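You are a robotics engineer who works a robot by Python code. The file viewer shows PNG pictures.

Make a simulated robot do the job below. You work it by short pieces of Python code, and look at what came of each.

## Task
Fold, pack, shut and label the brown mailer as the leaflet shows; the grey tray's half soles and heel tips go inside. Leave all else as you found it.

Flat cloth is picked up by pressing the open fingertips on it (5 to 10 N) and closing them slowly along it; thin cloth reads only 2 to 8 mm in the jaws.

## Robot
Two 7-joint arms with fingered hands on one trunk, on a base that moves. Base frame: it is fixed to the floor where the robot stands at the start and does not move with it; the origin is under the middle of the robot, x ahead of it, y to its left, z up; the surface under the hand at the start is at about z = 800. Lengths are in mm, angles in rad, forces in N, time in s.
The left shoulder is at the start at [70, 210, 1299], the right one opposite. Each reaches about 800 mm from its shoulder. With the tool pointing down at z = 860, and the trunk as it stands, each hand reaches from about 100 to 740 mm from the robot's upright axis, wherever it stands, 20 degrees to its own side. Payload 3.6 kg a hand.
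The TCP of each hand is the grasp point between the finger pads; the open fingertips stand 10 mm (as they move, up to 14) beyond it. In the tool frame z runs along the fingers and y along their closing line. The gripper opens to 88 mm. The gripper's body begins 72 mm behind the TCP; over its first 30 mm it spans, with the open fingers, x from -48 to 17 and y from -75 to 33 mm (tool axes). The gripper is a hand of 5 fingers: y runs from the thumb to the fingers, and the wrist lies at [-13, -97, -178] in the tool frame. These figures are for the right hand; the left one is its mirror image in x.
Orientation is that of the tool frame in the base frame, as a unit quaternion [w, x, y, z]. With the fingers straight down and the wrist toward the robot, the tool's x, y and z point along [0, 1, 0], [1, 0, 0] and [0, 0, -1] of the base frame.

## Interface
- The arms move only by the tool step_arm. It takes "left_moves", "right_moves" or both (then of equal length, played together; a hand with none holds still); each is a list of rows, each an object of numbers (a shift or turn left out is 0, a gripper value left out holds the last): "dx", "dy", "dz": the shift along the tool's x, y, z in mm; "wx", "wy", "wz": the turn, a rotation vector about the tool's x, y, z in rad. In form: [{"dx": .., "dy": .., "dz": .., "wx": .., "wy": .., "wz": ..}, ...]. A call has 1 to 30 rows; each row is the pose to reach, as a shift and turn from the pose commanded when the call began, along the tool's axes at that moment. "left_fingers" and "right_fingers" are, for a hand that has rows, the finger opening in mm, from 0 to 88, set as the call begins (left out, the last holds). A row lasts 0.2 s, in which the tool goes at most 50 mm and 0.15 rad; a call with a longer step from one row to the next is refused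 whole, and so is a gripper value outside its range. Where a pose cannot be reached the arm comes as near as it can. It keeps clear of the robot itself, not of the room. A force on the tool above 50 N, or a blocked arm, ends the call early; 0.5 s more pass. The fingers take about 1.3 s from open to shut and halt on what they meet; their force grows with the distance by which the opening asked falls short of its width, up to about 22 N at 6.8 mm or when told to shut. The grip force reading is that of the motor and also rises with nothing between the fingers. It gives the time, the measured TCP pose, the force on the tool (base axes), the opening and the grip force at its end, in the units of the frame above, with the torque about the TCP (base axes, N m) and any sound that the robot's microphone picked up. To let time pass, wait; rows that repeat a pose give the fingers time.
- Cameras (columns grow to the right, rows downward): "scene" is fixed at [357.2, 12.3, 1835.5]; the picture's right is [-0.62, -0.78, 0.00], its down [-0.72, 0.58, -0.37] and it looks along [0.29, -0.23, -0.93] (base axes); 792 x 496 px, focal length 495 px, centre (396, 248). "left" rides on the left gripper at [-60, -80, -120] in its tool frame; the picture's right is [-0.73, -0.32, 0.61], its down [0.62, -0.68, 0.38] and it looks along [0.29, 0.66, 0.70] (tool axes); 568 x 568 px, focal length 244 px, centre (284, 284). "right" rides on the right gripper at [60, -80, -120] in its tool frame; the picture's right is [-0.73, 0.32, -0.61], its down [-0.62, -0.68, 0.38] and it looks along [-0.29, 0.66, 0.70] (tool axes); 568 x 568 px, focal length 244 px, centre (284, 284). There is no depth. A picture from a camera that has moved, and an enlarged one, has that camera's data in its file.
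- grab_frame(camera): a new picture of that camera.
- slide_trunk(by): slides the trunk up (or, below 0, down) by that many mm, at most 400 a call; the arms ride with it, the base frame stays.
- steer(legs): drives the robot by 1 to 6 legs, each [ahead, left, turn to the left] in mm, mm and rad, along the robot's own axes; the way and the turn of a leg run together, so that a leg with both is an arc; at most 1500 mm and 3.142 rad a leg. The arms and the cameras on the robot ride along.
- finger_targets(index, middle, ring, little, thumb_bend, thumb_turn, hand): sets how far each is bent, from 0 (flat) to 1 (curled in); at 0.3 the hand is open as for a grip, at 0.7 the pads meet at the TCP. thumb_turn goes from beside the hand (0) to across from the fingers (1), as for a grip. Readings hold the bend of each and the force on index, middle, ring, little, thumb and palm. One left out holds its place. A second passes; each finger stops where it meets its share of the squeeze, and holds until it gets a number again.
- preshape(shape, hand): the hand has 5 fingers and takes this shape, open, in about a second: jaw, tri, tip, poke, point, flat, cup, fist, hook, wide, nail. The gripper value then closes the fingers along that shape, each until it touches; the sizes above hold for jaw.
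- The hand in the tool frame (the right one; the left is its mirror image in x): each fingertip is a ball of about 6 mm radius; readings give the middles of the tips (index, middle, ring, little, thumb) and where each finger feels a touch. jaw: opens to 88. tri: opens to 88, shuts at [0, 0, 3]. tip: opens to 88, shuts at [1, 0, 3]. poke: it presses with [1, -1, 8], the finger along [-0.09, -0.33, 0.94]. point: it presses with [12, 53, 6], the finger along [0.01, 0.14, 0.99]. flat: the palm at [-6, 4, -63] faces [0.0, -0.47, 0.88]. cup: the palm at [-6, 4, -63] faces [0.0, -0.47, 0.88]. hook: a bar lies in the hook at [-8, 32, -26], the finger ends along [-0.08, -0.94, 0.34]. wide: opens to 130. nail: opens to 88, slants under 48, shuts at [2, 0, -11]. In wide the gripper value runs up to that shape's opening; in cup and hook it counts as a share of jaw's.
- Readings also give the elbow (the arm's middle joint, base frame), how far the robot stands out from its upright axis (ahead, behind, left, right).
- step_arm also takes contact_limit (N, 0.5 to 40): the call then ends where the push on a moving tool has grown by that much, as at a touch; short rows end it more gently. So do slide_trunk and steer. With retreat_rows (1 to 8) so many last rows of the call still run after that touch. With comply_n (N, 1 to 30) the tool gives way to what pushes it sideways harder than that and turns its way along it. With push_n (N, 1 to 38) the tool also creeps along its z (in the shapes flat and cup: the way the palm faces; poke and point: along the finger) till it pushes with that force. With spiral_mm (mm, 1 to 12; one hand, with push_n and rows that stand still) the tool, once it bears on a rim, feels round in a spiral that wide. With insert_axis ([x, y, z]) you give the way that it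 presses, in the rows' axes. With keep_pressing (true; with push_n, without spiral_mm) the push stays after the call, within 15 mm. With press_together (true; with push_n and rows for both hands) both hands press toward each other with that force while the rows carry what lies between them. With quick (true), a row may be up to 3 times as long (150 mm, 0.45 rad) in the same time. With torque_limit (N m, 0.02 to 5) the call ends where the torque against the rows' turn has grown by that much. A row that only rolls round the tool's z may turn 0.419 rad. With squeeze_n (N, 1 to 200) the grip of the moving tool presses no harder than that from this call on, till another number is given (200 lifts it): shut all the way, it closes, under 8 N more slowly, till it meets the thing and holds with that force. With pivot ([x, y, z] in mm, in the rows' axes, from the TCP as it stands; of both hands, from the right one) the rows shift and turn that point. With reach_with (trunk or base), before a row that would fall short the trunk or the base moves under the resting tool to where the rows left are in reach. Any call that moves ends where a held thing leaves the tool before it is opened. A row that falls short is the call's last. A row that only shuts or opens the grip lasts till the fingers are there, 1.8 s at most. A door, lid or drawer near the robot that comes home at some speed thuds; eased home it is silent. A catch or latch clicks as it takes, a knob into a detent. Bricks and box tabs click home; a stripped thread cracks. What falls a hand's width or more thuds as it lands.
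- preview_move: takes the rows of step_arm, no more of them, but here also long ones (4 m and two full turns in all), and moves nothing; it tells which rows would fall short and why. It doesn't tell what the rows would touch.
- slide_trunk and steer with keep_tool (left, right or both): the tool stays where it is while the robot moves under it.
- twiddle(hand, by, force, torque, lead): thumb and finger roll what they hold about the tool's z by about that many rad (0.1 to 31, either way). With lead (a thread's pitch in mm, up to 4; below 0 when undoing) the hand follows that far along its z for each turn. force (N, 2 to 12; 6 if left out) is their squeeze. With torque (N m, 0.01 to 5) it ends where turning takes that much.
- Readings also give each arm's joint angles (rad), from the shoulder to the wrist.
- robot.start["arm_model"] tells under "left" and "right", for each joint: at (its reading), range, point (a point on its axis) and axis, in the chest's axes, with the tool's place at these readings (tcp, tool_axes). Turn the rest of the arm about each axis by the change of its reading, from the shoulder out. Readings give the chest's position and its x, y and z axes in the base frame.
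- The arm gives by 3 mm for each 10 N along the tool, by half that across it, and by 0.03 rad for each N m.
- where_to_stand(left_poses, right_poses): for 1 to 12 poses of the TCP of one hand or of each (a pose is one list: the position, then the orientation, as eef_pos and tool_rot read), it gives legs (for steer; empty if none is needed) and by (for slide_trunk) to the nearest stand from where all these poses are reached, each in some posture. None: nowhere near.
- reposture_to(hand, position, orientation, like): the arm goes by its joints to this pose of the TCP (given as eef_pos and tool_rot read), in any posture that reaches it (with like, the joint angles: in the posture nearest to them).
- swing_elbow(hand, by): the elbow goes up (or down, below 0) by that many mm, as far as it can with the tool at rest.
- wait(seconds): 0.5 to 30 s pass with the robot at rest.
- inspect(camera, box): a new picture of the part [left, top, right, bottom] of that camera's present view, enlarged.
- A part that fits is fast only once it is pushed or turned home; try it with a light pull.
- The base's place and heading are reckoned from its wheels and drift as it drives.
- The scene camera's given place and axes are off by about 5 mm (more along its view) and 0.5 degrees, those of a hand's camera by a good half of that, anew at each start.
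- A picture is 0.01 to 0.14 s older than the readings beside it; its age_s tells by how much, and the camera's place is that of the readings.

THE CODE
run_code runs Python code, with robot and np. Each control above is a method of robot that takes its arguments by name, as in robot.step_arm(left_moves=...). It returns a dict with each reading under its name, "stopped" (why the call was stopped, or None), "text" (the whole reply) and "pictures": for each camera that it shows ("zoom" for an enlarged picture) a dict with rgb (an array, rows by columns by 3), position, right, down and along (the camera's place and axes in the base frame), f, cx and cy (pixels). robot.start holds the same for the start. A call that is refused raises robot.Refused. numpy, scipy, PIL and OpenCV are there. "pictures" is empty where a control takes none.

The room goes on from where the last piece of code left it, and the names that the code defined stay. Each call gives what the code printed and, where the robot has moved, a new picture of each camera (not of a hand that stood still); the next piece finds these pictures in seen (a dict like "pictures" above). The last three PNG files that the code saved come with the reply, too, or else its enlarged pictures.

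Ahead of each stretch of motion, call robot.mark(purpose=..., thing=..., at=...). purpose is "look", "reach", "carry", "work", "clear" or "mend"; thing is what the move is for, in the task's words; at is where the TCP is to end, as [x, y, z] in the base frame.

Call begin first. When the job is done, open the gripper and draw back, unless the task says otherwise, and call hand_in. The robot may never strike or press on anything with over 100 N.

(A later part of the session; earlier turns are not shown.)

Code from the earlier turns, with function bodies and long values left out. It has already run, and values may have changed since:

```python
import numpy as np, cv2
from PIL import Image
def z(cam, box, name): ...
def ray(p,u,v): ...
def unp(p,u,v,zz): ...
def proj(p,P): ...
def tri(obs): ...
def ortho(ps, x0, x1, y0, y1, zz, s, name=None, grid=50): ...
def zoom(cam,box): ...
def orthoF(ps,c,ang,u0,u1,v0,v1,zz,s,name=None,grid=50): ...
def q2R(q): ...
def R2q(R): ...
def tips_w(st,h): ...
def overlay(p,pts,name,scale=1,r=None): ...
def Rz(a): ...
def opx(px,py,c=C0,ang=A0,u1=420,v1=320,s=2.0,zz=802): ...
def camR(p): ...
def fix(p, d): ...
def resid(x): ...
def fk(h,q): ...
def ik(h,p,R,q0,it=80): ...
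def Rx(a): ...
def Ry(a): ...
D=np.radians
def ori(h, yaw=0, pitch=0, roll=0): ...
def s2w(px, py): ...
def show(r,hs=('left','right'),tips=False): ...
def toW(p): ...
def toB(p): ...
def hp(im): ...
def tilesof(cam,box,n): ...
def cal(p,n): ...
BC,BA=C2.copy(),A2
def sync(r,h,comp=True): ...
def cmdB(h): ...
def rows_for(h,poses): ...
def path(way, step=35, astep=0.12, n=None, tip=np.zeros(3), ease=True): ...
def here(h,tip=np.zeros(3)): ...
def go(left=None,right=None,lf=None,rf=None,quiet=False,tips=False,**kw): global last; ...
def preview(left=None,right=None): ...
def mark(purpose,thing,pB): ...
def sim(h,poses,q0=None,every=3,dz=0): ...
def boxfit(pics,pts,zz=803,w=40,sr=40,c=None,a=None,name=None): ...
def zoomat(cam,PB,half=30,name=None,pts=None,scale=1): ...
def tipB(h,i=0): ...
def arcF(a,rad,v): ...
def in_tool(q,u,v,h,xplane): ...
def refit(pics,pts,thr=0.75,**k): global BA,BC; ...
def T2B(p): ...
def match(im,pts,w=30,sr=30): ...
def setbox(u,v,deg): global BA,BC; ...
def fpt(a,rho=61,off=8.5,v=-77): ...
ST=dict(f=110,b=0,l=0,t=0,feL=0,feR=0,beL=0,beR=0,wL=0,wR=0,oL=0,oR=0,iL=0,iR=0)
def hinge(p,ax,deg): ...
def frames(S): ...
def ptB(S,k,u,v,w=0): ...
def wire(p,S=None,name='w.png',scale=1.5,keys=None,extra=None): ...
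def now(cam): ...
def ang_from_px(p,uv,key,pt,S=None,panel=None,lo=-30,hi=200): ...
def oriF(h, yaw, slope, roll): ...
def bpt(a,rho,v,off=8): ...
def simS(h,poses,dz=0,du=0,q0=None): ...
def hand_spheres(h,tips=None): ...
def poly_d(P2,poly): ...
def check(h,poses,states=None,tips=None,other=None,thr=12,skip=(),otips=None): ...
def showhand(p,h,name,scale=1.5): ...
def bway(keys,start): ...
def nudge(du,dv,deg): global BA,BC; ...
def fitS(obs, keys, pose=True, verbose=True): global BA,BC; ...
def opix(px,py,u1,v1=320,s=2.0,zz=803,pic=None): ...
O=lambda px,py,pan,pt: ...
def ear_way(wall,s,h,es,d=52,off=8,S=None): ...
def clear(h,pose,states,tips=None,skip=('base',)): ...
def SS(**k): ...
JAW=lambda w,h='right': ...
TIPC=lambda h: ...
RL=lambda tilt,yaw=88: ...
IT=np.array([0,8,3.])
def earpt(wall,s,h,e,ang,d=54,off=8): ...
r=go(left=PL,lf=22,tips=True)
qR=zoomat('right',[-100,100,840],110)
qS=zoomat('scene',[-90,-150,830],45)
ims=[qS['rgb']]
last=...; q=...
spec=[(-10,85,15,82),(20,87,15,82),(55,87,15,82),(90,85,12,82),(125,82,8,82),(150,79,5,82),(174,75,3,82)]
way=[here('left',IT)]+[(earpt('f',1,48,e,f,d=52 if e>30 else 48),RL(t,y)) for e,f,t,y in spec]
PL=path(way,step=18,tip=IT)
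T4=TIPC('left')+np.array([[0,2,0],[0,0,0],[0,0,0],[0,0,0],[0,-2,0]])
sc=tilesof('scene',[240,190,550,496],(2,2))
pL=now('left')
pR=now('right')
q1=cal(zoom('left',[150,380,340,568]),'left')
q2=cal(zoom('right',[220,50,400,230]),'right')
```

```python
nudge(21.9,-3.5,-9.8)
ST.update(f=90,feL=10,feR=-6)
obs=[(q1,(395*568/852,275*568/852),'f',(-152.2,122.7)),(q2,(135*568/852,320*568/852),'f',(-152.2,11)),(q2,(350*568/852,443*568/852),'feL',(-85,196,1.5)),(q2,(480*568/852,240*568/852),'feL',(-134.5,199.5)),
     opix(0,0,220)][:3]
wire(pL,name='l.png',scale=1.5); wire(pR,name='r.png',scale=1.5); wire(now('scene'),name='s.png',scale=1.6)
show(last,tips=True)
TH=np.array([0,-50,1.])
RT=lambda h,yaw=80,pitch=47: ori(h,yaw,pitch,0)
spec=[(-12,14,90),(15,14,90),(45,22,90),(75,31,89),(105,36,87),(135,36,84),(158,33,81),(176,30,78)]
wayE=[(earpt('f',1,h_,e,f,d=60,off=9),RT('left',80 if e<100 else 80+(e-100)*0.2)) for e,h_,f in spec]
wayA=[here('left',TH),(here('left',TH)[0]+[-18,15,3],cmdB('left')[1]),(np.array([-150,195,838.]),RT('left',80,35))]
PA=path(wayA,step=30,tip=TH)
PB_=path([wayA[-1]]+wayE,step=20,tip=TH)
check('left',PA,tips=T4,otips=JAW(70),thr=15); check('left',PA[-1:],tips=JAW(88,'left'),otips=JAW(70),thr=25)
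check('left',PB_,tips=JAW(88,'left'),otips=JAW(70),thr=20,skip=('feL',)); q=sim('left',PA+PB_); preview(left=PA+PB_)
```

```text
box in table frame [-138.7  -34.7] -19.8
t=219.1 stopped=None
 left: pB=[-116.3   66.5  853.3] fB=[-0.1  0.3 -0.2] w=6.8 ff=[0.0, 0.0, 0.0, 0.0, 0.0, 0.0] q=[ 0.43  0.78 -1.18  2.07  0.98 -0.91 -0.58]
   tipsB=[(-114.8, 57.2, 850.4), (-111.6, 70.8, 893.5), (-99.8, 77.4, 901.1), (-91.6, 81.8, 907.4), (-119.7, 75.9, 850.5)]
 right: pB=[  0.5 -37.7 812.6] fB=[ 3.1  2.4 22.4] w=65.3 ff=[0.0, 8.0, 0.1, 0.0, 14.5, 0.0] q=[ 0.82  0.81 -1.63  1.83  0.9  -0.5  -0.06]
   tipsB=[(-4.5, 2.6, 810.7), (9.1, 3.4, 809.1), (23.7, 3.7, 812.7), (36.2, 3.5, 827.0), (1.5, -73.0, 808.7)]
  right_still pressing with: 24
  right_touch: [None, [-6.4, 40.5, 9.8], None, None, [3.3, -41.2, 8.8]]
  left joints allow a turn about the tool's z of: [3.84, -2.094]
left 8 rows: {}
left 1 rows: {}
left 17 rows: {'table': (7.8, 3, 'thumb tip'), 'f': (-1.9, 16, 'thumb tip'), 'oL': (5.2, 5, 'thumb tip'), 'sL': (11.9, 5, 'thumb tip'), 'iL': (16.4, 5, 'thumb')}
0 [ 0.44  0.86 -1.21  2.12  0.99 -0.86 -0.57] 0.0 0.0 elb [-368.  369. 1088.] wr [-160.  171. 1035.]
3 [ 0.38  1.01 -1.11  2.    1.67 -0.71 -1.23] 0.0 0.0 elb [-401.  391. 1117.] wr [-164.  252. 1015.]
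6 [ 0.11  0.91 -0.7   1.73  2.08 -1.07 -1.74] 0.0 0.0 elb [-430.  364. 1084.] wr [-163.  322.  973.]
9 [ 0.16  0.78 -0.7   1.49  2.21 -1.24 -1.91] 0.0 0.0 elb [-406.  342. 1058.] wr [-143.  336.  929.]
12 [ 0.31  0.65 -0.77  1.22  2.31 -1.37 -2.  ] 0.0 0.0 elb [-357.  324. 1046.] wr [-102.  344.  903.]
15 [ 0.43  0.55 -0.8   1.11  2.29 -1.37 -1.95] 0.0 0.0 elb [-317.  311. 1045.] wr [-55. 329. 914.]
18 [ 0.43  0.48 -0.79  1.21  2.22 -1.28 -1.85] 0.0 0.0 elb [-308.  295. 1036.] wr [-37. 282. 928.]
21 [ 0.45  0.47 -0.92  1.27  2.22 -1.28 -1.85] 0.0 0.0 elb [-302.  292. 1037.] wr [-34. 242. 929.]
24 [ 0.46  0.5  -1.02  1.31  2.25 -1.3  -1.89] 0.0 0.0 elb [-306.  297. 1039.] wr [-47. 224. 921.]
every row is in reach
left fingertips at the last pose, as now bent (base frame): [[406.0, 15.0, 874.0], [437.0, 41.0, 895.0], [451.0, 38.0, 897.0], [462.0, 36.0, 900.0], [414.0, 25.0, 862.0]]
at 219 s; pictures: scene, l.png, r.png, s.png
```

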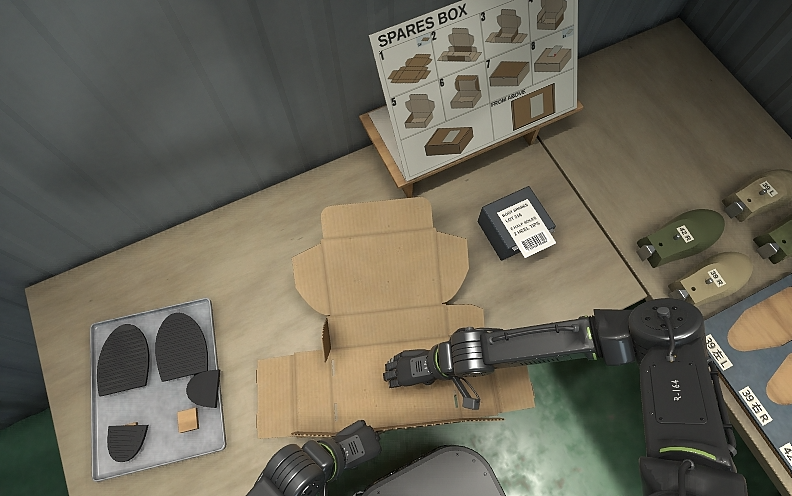

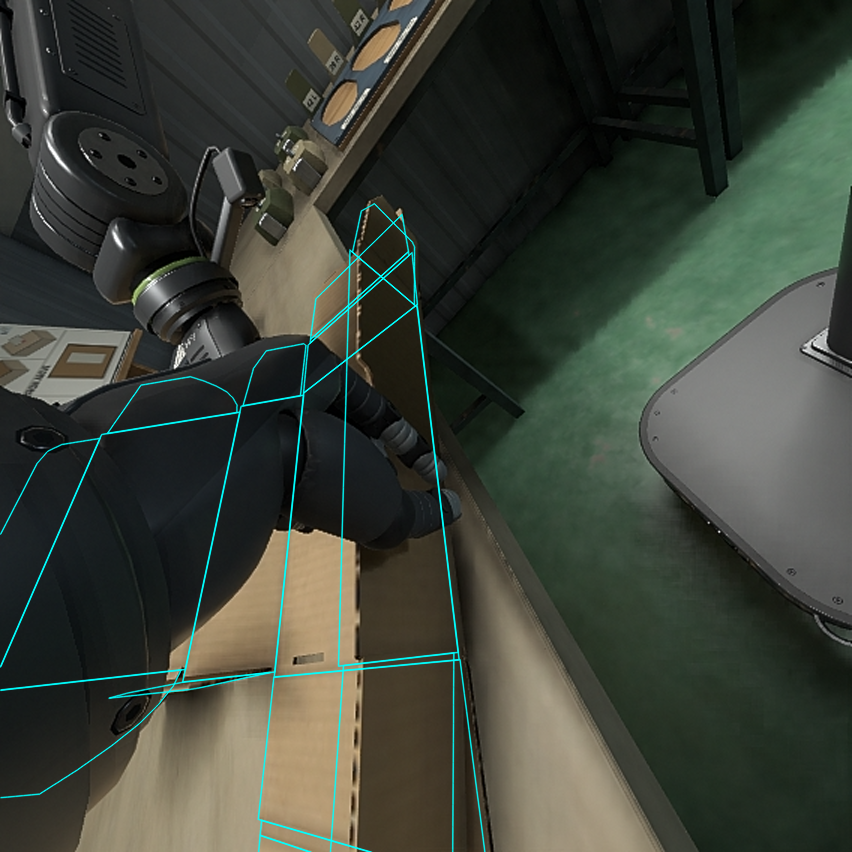

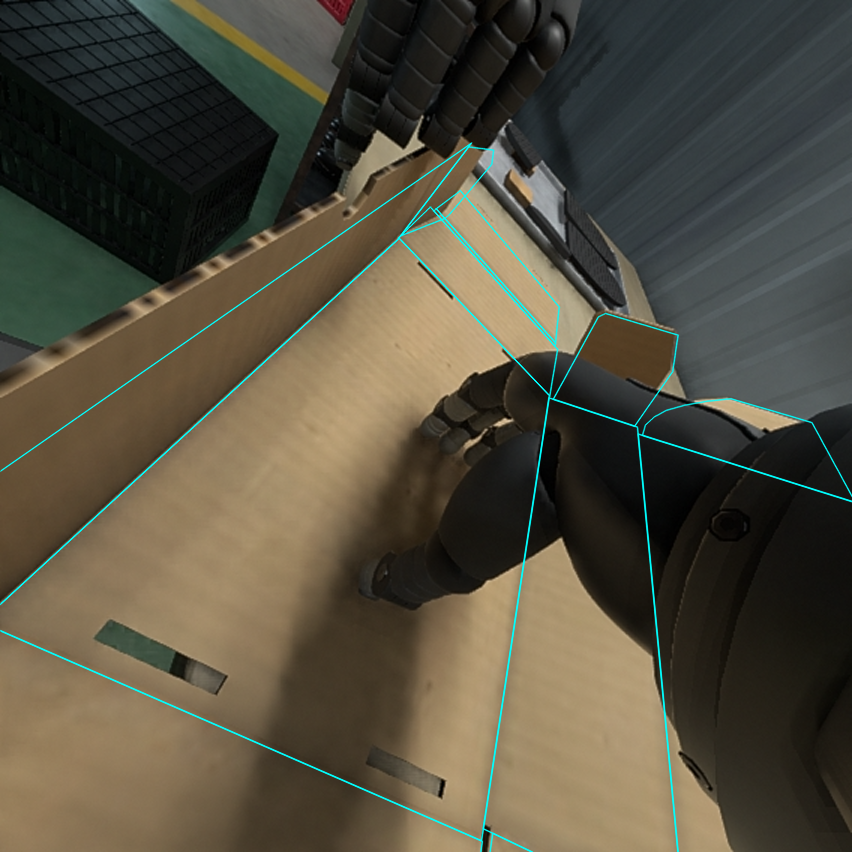

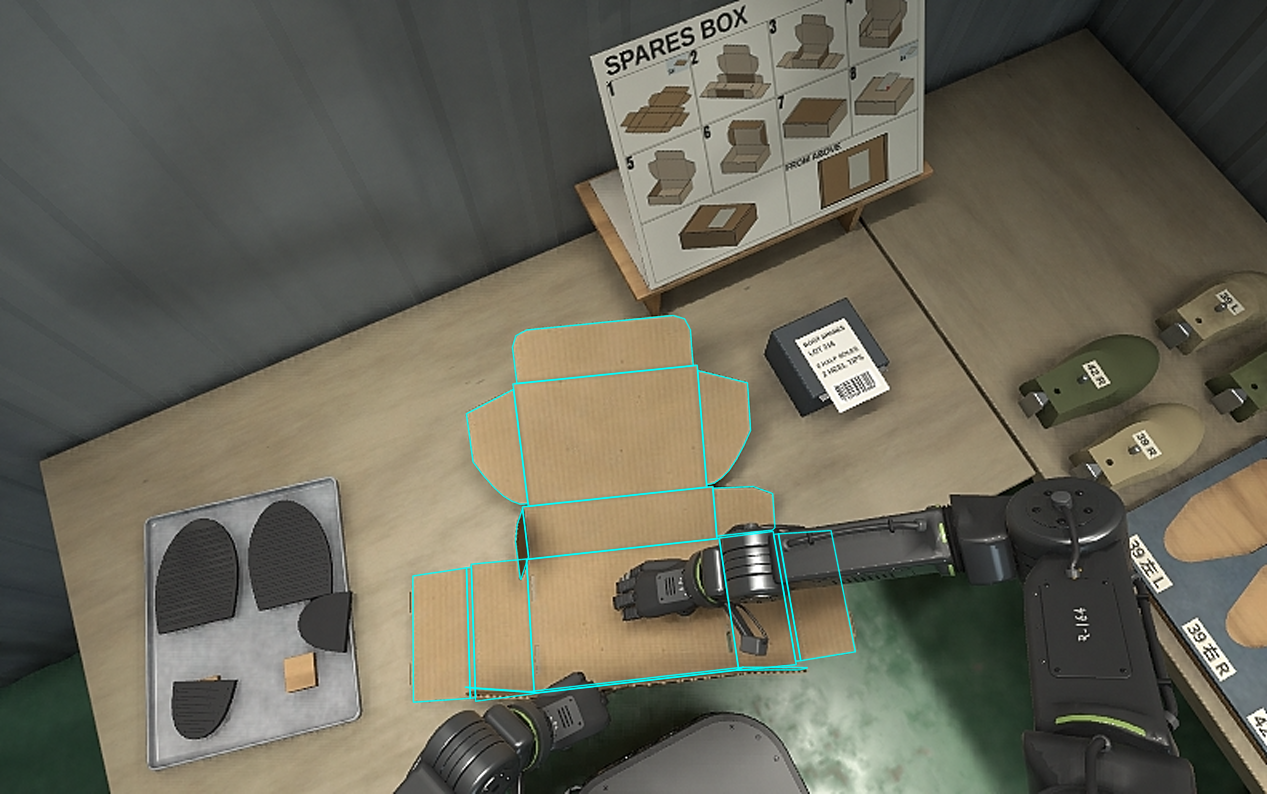

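```python
ST.update(f=85,feL=10)
RT=lambda h,yaw=75,pitch=43: ori(h,yaw,pitch,0)
spec=[(-10,15,85),(15,15,86),(50,23,86),(78,30,86),(105,34,84),(135,34,81),(158,31,78),(176,29,76)]
wayE=[(earpt('f',1,h_,e,f,d=60,off=9),RT('left',76 if e<100 else 76+(e-100)*0.2)) for e,h_,f in spec]
wayA=[here('left',TH),(here('left',TH)[0]+[-14,15,3],cmdB('left')[1]),(np.array([-140,195,836.]),RT('left',76,35))]
PA=path(wayA,step=30,tip=TH)
check('left',PA,tips=T4,otips=JAW(70),thr=15); check('left',PA[-1:],tips=JAW(88,'left'),otips=JAW(70),thr=25)
mark('mend','front left ear of the mailer',PA[-1][0])
r=go(left=PA,quiet=True)
last=robot.preshape(shape='jaw',hand='left'); show(last,tips=True)
PB_=path([here('left',TH)]+wayE[:3],step=14,tip=TH,ease=False)
check('left',PB_,otips=JAW(70),thr=15,skip=('feL',))
r=go(left=PB_[:3],lf=88,quiet=True)
mark('work','front left ear of the mailer',PB_[-1][0])
r=go(left=PB_[3:],contact_limit=4.5,tips=True)
wire(now('left'),SS(feL=50),name='l.png',keys=['f','feL','base']); wire(now('right'),SS(feL=50),name='r.png',keys=['f','feL','base'])
```

```text
left 8 rows: {'f': (10.2, 0, 'ring')}
left 1 rows: {'f': (16.7, 0, 'ring tip'), 'feL': (18.8, 0, 'ring tip')}
t=222.2 stopped=None
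 left: pB=[-128.9  156.3  865.1] fB=[-0.5  0.6  1.1] w=80.5 ff=[0.0, 0.0, 0.0, 0.1, 0.1, 0.0] q=[ 0.22  0.94 -0.86  1.64  2.3  -1.01 -1.89]
   tipsB=[(-120.7, 115.6, 891.8), (-110.9, 121.5, 887.1), (-97.6, 126.0, 887.9), (-87.6, 142.1, 896.8), (-138.6, 195.0, 835.9)]
 right: pB=[ -2.  -39.1 812.7] fB=[-0.6 -4.5 24.5] w=70.9 ff=[0.0, 16.7, 0.1, 0.0, 7.8, 0.1] q=[ 0.81  0.82 -1.63  1.83  0.89 -0.49 -0.05]
   tipsB=[(-6.7, 1.2, 811.3), (8.6, 1.6, 810.3), (21.5, 2.1, 813.3), (34.0, 1.6, 827.5), (-2.5, -82.4, 809.2)]
  right_still pressing with: 24
  right_touch: [None, [-7.3, 41.6, 9.5], None, None, [3.5, -47.5, 7.8]]
left 8 rows: {'table': (8.4, 2, 'thumb tip'), 'f': (-1.7, 1, 'middle tip'), 'oL': (6.8, 4, 'thumb tip'), 'sL': (12.7, 4, 'thumb tip')}
t=227.1 stopped=None
 left: pB=[-32.7 131.9 860.9] fB=[-0.7  1.1 -0.9] w=77.9 ff=[0.0, 0.0, 0.0, 0.0, 0.9, 0.0] q=[ 0.42  0.63 -0.88  1.24  2.32 -1.18 -1.92]
   tipsB=[(-29.1, 94.9, 891.9), (-15.1, 96.9, 891.7), (-1.3, 101.6, 894.6), (7.2, 117.4, 902.9), (-41.0, 165.5, 827.3)]
 right: pB=[ -0.3 -39.8 811.3] fB=[ 0.3 -3.1 25.6] w=67.2 ff=[0.0, 15.2, 0.0, 0.0, 9.4, 0.1] q=[ 0.81  0.82 -1.63  1.82  0.9  -0.49 -0.05]
   tipsB=[(-5.0, 0.5, 809.7), (8.8, 2.3, 809.6), (23.2, 1.4, 811.7), (35.7, 1.0, 826.0), (-0.6, -81.8, 808.6)]
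  left_touch: [None, None, None, None, [2.9, -44.2, 3.8]]
  right_still pressing with: 24
  right_touch: [None, [-7.1, 42.9, 10.2], None, None, [2.4, -46.9, 8.1]]
  left joints allow a turn about the tool's z of: [1.396, -1.745]
at 228 s; pictures: scene, right, left, l.png, r.png
```

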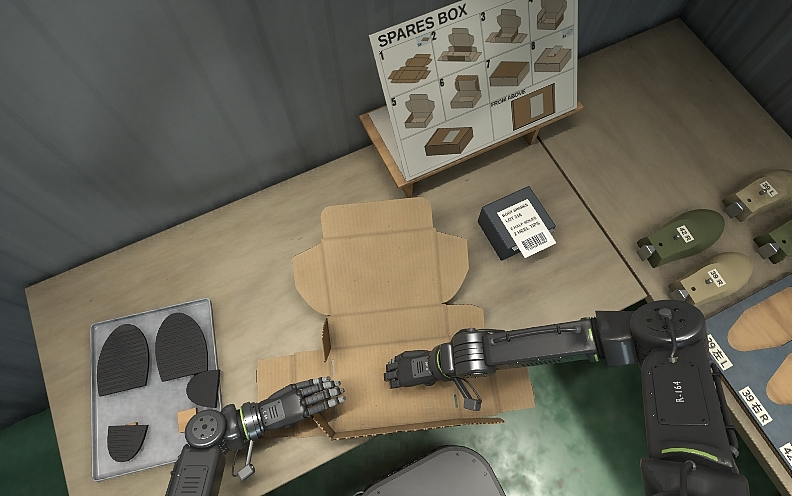

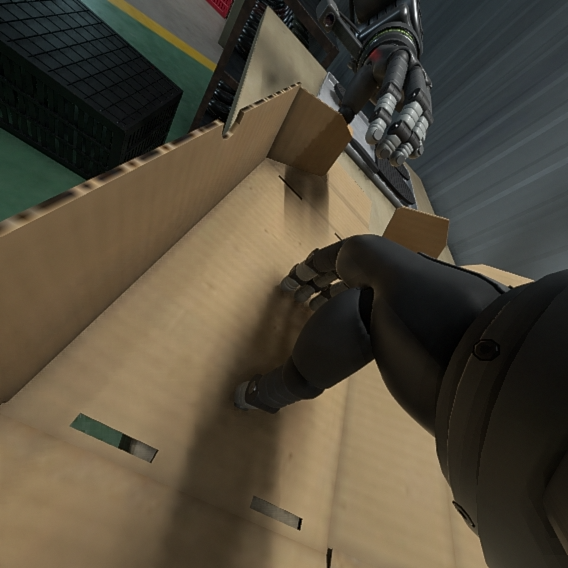

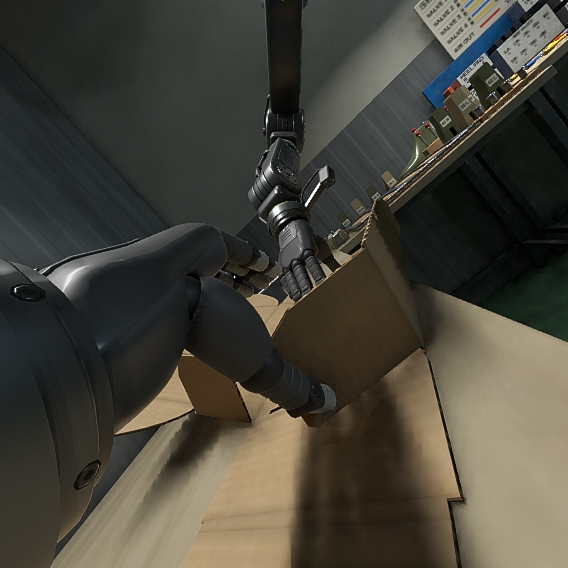

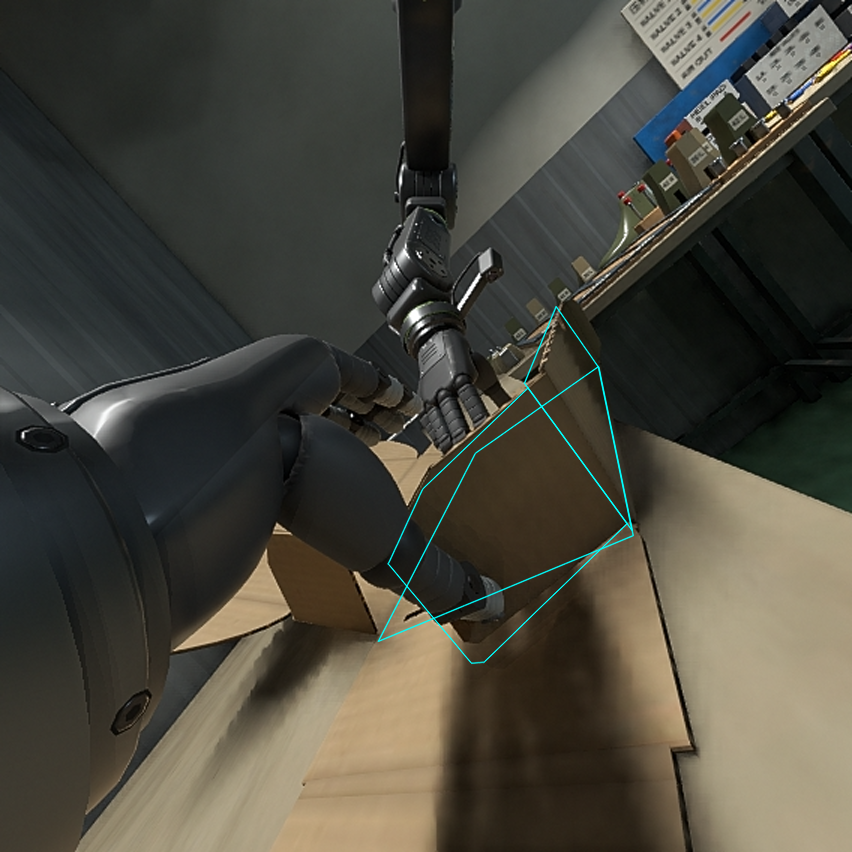

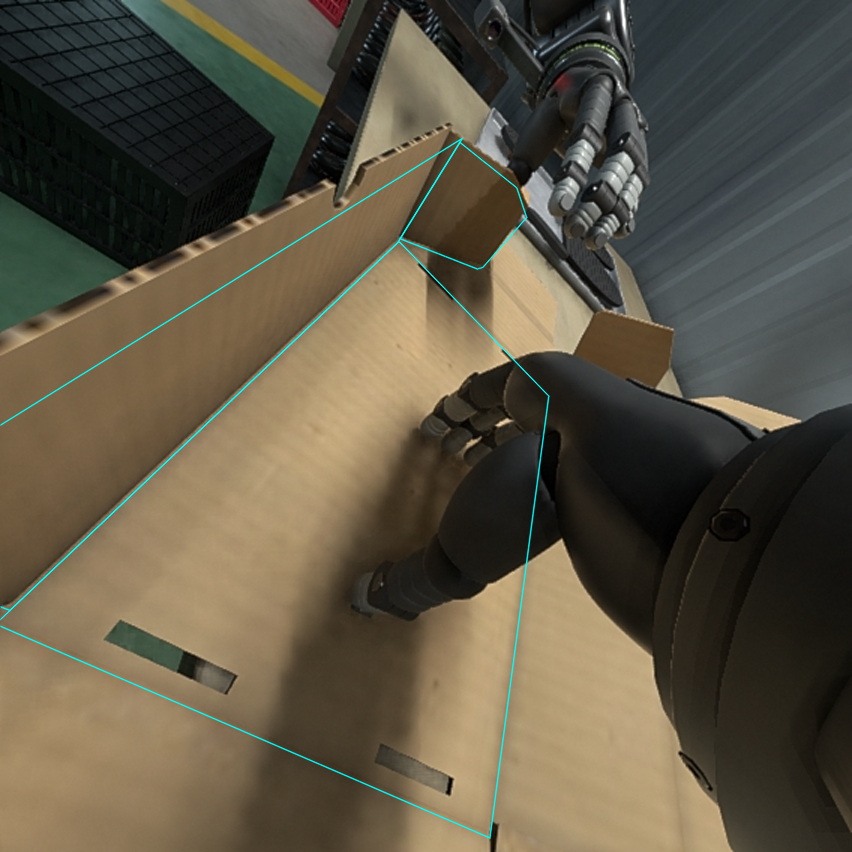

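```python
spec=[(78,24,83),(105,23,84),(135,21,83),(158,19,82),(175,17,80)]
wayE=[(earpt('f',1,h_,e,f,d=60,off=9),RT('left',76 if e<100 else 76+(e-100)*0.2,44)) for e,h_,f in spec]
PB_=path([here('left',TH)]+wayE,step=18,tip=TH)
check('left',PB_,otips=JAW(70),thr=15,skip=('feL',),states=SS(f=80))
mark('work','front left ear of the mailer',PB_[-1][0])
r=go(left=PB_,tips=True)
qR=zoomat('right',[-80,80,840],110); wire(qR,SS(f=80,feL=172),name='r.png',scale=1.5,keys=['base','f','feL'])
wire(now('left'),SS(f=80,feL=172),name='l.png',keys=['f','feL','base'])
```

```text
left 10 rows: {'table': (14.8, 9, 'thumb tip'), 'base': (11.8, 9, 'thumb tip'), 'f': (5.9, 9, 'thumb tip')}
t=231.2 stopped=None
 left: pB=[-69.4  29.1 855.3] fB=[-0.1  1.1 -0.1] w=77.7 ff=[0.1, 0.0, 0.1, 0.0, 0.5, 0.1] q=[ 0.44  0.5  -1.02  1.32  2.2  -1.2  -1.89]
   tipsB=[(-75.5, -6.9, 887.0), (-61.4, -8.7, 886.9), (-46.8, -7.6, 889.8), (-33.6, 6.8, 899.8), (-68.3, 61.4, 820.4)]
 right: pB=[ -1.1 -39.1 811.4] fB=[ 0.6 -0.9 24.6] w=68.1 ff=[0.1, 14.0, 0.1, 0.0, 10.5, 0.0] q=[ 0.81  0.81 -1.63  1.82  0.9  -0.49 -0.06]
   tipsB=[(-5.8, 1.3, 809.8), (7.4, 1.3, 808.9), (22.4, 2.2, 811.8), (34.8, 1.7, 826.1), (-1.5, -81.0, 808.7)]
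  left_touch: [None, None, None, None, [-6.8, -47.6, 2.7]]
  right_still pressing with: 24
  right_touch: [None, [-5.9, 41.9, 9.9], None, None, [2.8, -47.1, 7.7]]
  left joints allow a turn about the tool's z of: [1.571, -1.222]
at 233 s; pictures: scene, left, r.png, l.png
```

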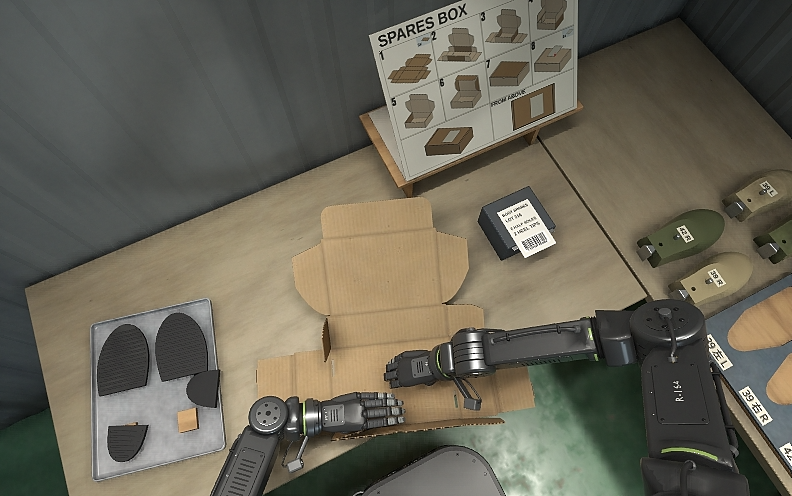

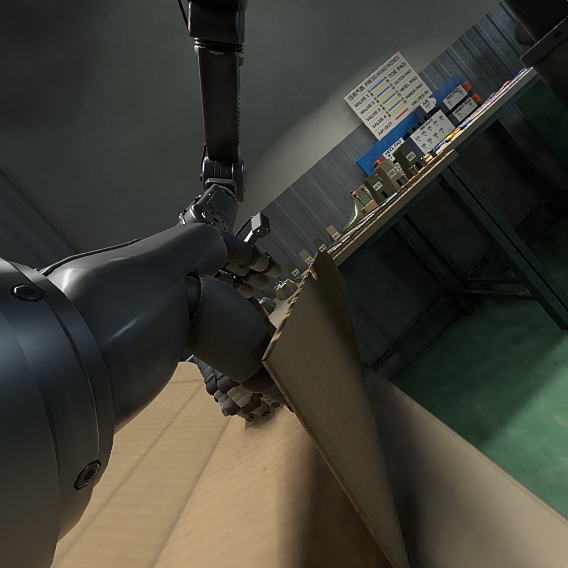

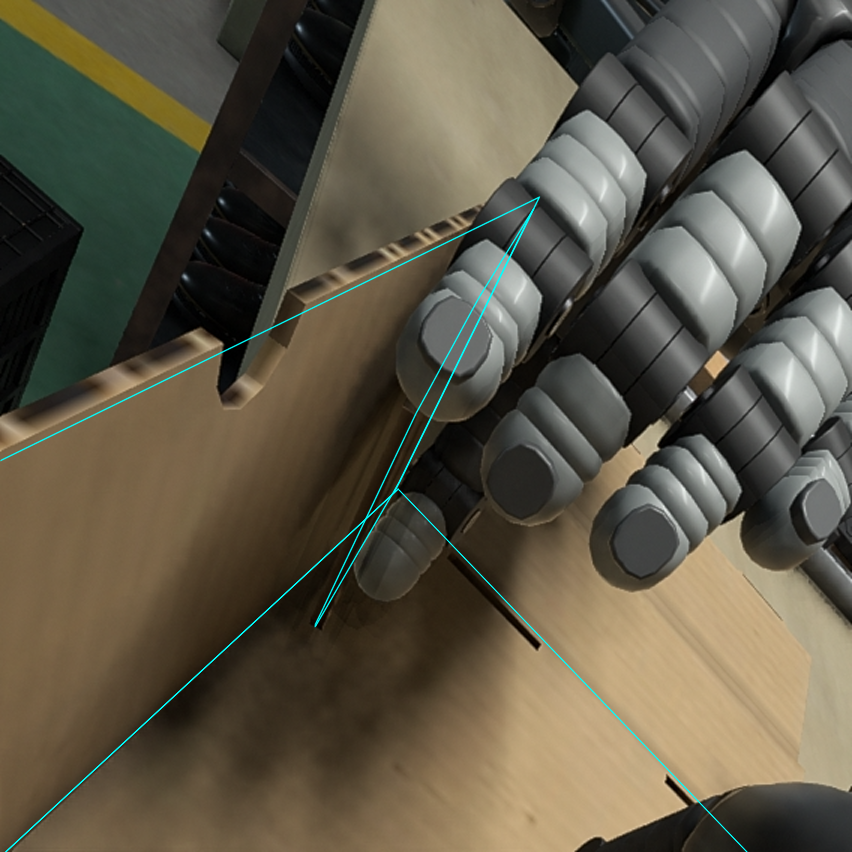

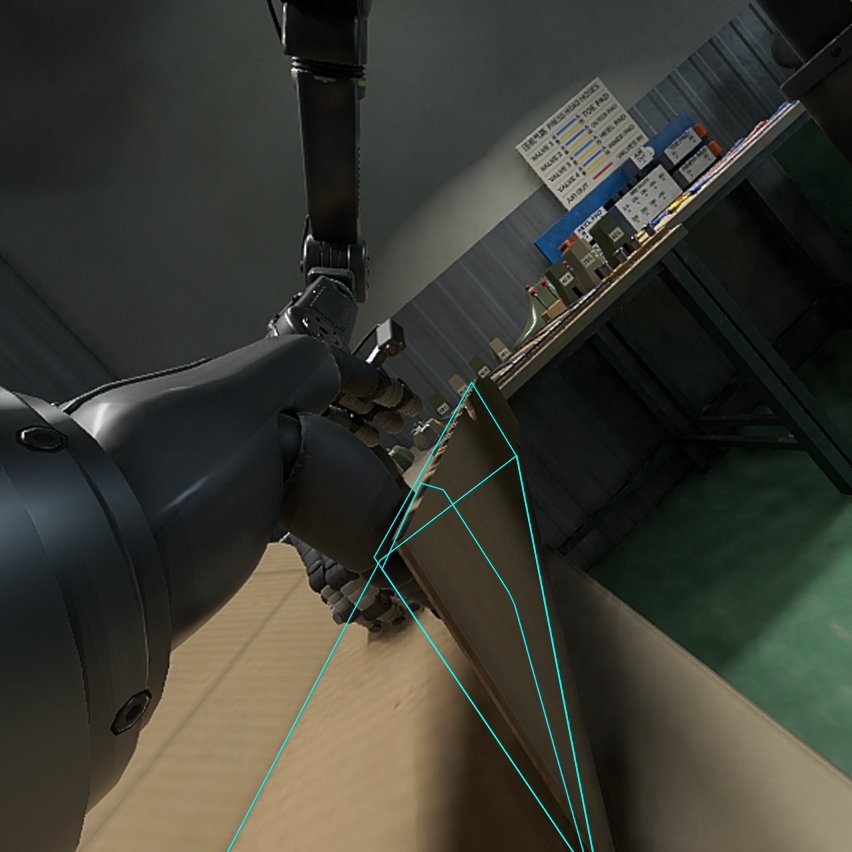

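```python
ST.update(f=80,feL=86)
def pinchpose(b,e,tilt,hp=28,dp=62):
    S=SS(b=b,beL=e); F=frames(S)['beL']; p=ptB(S,'beL',81.5+hp,122.7+dp)
    y=F[:3,2]; z0=Ry(-D(tilt))@np.array([0,0,-1.]); z=z0-y*(z0@y); z/=np.linalg.norm(z)
    return p,np.stack([np.cross(y,z),y,z],1)
PP0=pinchpose(31.7,87.4,-15); print(PP0[0],PP0[1].round(2))
spec=[(150,19,80),(120,20,81),(92,20,82),(68,22,82)]
way=[here('left',TH)]+[(earpt('f',1,h_,e,f,d=60,off=9),RT('left',76 if e<100 else 76+(e-100)*0.2,44)) for e,h_,f in spec]
way+=[(np.array([15,172,855.]),ori('left',84,22,0)),(PP0[0]+PP0[1]@TH+[-10,0,8],PP0[1]),(PP0[0]+PP0[1]@TH,PP0[1])]
PL=path(way,step=28,tip=TH)
check('left',PL,otips=JAW(70),thr=15,skip=('feL',)); check('left',PL[7:],otips=JAW(70),thr=15); preview(left=PL)
mark('reach','back left ear of the mailer',PL[-1][0])
r=go(left=PL,tips=True); print(cmdB('left')[0].round(1))
wire(now('left'),name='l.png',keys=['f','feL','base','b','beL']); wire(now('right'),name='r.png',keys=['f','feL','base','b','beL'])
```

```text
[ 72.777 125.513 868.909] [[ 0.97 -0.02 -0.26]
 [-0.03 -1.   -0.03]
 [-0.26  0.04 -0.97]]
left 15 rows: {}
left 8 rows: {}
every row is in reach
left fingertips at the last pose, as now bent (base frame): [[559.0, -16.0, 870.0], [569.0, -24.0, 865.0], [581.0, -32.0, 864.0], [597.0, -39.0, 876.0], [615.0, 60.0, 865.0]]
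t=239.1 stopped=None
 left: pB=[ 72.8 124.7 867.5] fB=[-0.2  0.7  0. ] w=83.4 ff=[0.0, 0.1, 0.0, 0.1, 0.1, 0.0] q=[ 1.11  0.13 -1.52  0.59  2.03 -1.41 -1.57]
   tipsB=[(65.9, 76.8, 868.5), (79.2, 75.4, 863.8), (94.0, 74.0, 862.8), (111.2, 77.7, 876.0), (73.0, 176.0, 865.3)]
 right: pB=[ -1.3 -39.3 811.5] fB=[ 0.8 -1.4 24.1] w=68.1 ff=[0.1, 13.3, 0.0, 0.1, 11.6, 0.0] q=[ 0.82  0.82 -1.63  1.83  0.9  -0.5  -0.06]
   tipsB=[(-6.3, 1.0, 809.9), (6.9, 1.1, 808.9), (21.9, 2.1, 811.9), (34.4, 1.7, 826.1), (-1.8, -80.0, 809.5)]
  right_still pressing with: 24
  right_touch: [None, [-5.8, 42.4, 10.2], None, None, [3.4, -46.5, 7.3]]
  left joints allow a turn about the tool's z of: [0.0, -3.142]
[ 72.8 125.5 868.9]
at 239 s; pictures: scene, left, l.png, r.png
```

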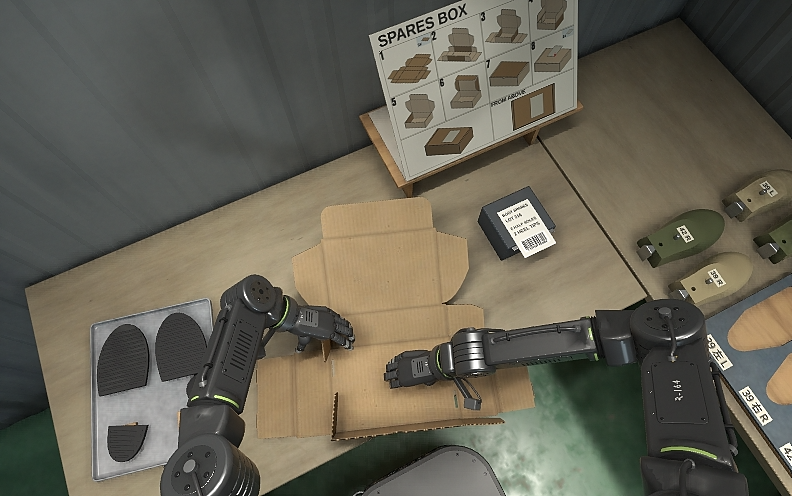

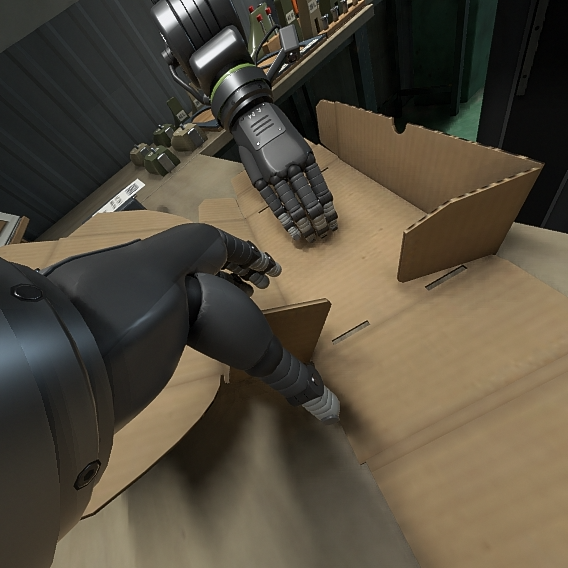

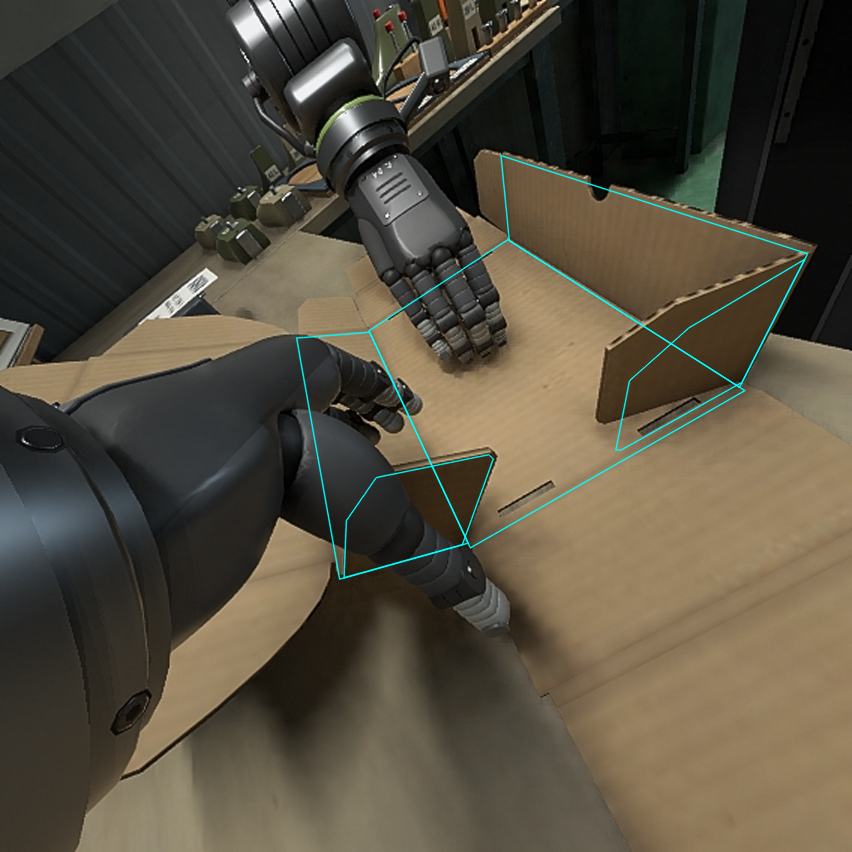

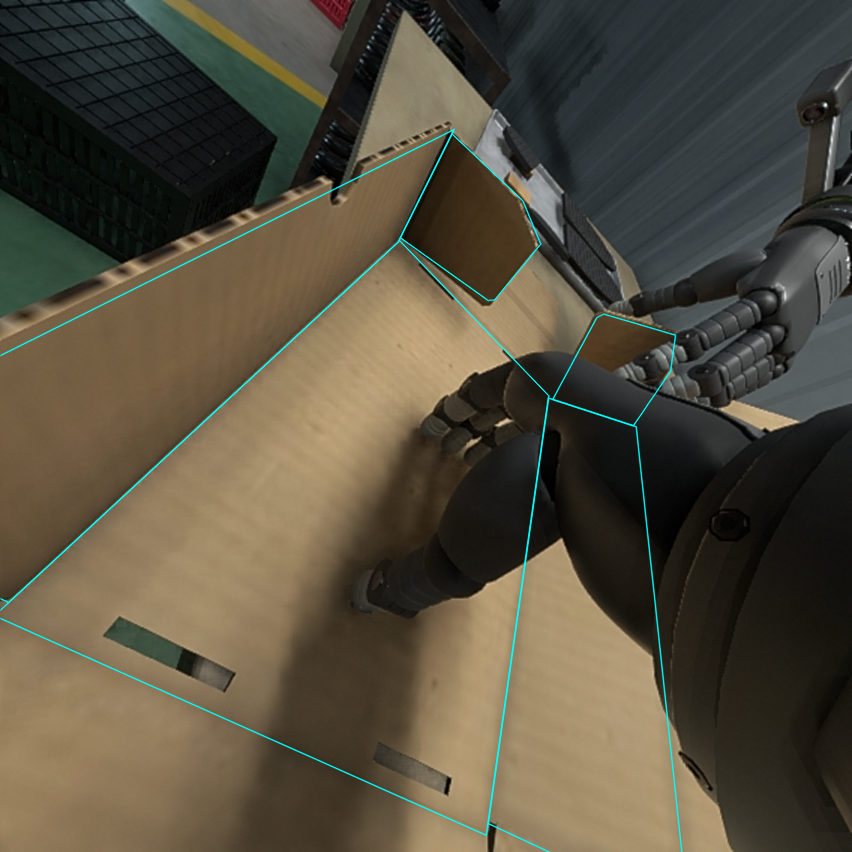

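```python
ST.update(f=78,feL=98)
mark('work','back left ear and back wall of the mailer',pinchpose(88,90,12)[0])
r=go(left=[cmdB('left')],lf=0,squeeze_n=14,tips=True)
bs=np.linspace(31.7,88,9)
way=[pinchpose(b,87.4+2.6*(b-31.7)/56.3,-15+27*min(1,(b-31.7)/45)) for b in bs]; way[0]=cmdB('left')
PL=path(way,step=8,astep=0.06)
Ss=[SS(b=31.7+56.3*(k+1)/len(PL),beL=90) for k in range(len(PL))]
check('left',PL,states=Ss,skip=('beL',),otips=JAW(70),thr=20); check('right',[cmdB('right')],states=SS(b=92),skip=('base',),thr=30); preview(left=PL)
```

```text
t=242.8 stopped=None
 left: pB=[ 72.6 126.1 867.3] fB=[-0.1 -0.9 -0.5] w=0.1 ff=[9.6, 2.8, 2.2, 0.1, 12.6, 0.1] q=[ 1.11  0.14 -1.52  0.6   2.03 -1.41 -1.57]
   tipsB=[(70.6, 125.4, 864.8), (79.9, 123.3, 862.2), (94.6, 121.8, 861.1), (109.5, 89.9, 869.1), (72.5, 135.2, 864.8)]
 right: pB=[ -1.4 -39.1 811.5] fB=[-0.1 -0.9 24.6] w=68.0 ff=[0.0, 14.2, 0.0, 0.1, 10.5, 0.0] q=[ 0.82  0.82 -1.63  1.83  0.9  -0.5  -0.06]
   tipsB=[(-6.4, 1.2, 809.8), (6.8, 1.4, 808.9), (21.8, 2.3, 811.8), (34.3, 2.1, 826.0), (-1.7, -79.8, 809.6)]
  left_mean force: [-0.01, -0.1, 0.11]
  left_touch: [[-1.1, -1.2, 3.4], [7.9, -1.5, 2.7], [23.1, -1.7, 0.8], None, [1.3, -5.0, 2.6]]
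  right_mean force: [-0.4, -1.25, 24.46]
  right_still pressing with: 24
  right_touch: [None, [-5.5, 42.5, 9.6], None, None, [3.9, -46.1, 8.8]]
  left joints allow a turn about the tool's z of: [0.0, -3.142]
left 12 rows: {'base': (19.1, 11, 'index tip'), 'feL': (13.7, 11, 'index'), 'oL': (19.4, 11, 'index tip')}
right 1 rows: {'table': (1.6, 0, 'middle tip'), 'b': (28.9, 0, 'little'), 'l': (14.3, 0, 'wrist'), 't': (27.1, 0, 'wrist'), 'wR': (9.6, 0, 'wrist')}
every row is in reach
left fingertips at the last pose, as now bent (base frame): [[543.0, 47.0, 828.0], [551.0, 40.0, 830.0], [562.0, 33.0, 836.0], [554.0, 0.0, 848.0], [550.0, 54.0, 829.0]]
at 243 s; pictures: scene, left
```

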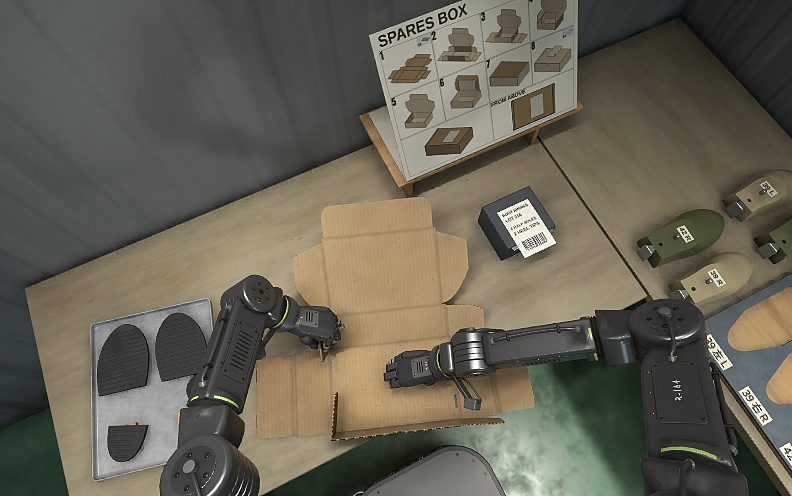

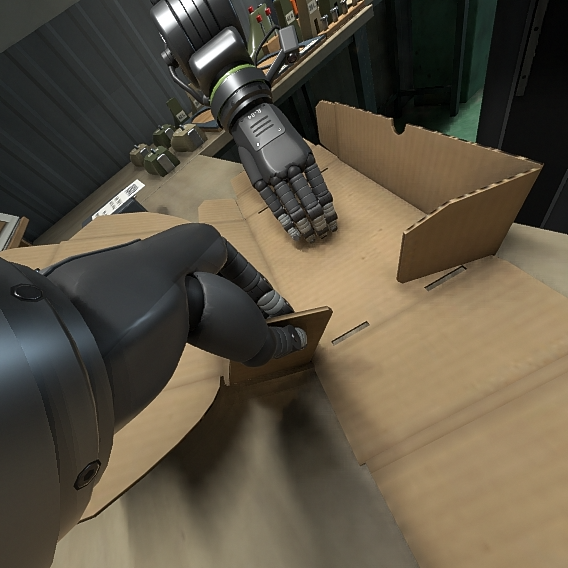

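```python
PC=np.array([0.5,-3.5,3.])
way=[pinchpose(b,84+6*(b-31.7)/56.3,-15+27*min(1,(b-31.7)/45),25,59.3) for b in bs]; print(way[0][0],here('left',PC)[0]); way[0]=here('left',PC)
PL=path(way,step=8,astep=0.06,tip=PC)
r=go(left=PL,tips=True); ST.update(b=88,beL=90)
for s in (1,10,20):
    last=robot.wait(seconds=s); print(last['t'],(Rz(-BA)@np.array(last['left_mean force'])).round(2),last['left_finger forces'],toB(last['left_eef_pos']).round(1))
wire(now('left'),name='l.png',keys=['f','feL','base','b','beL','l','beR']); wire(now('scene'),name='s.png',scale=1.6)
```

```text
[ 71.781 128.899 864.814] [ 72.564 128.899 865.749]
t=245.9 stopped=None
 left: pB=[ 22.9 120.6 831.4] fB=[1.1 0.5 4.6] w=0.1 ff=[9.1, 3.9, 2.8, 0.1, 14.6, 0.0] q=[ 1.    0.6  -1.63  1.46  1.76 -0.7  -1.43]
   tipsB=[(21.0, 118.7, 827.9), (32.1, 118.1, 830.4), (45.7, 118.4, 836.6), (56.0, 85.2, 849.5), (24.0, 129.7, 828.7)]
 right: pB=[ -1.1 -39.  811.6] fB=[ 1.7 -1.8 24.3] w=68.4 ff=[0.0, 14.2, 0.1, 0.1, 10.3, 0.0] q=[ 0.81  0.82 -1.63  1.83  0.9  -0.49 -0.06]
   tipsB=[(-6.0, 1.3, 810.1), (7.2, 1.4, 809.1), (22.2, 2.4, 812.1), (34.7, 2.0, 826.3), (-2.7, -79.4, 808.5)]
  left_touch: [[-3.1, -2.3, 3.5], [8.5, -2.2, 2.3], [23.6, -1.4, -0.6], None, [-0.4, -5.1, 2.7]]
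  right_still pressing with: 24
  right_touch: [None, [-5.7, 41.8, 10.1], None, None, [3.4, -46.3, 7.6]]
  left joints allow a turn about the tool's z of: [2.793, -0.349]
246.9 [ 0.24 -1.08  4.44] [9.1, 3.9, 2.9, 0.0, 14.6, 0.0] [ 23.  121.  831.5]
256.9 [ 1.02 -0.97  4.16] [8.7, 2.8, 1.8, 0.0, 13.3, 0.1] [ 23.5 120.6 831.6]
277.0 [ 1.49 -0.68  2.82] [9.8, 2.5, 2.5, 0.0, 14.4, 0.0] [ 22.3 121.3 832.3]
at 277 s; pictures: scene, left, l.png, s.png
```

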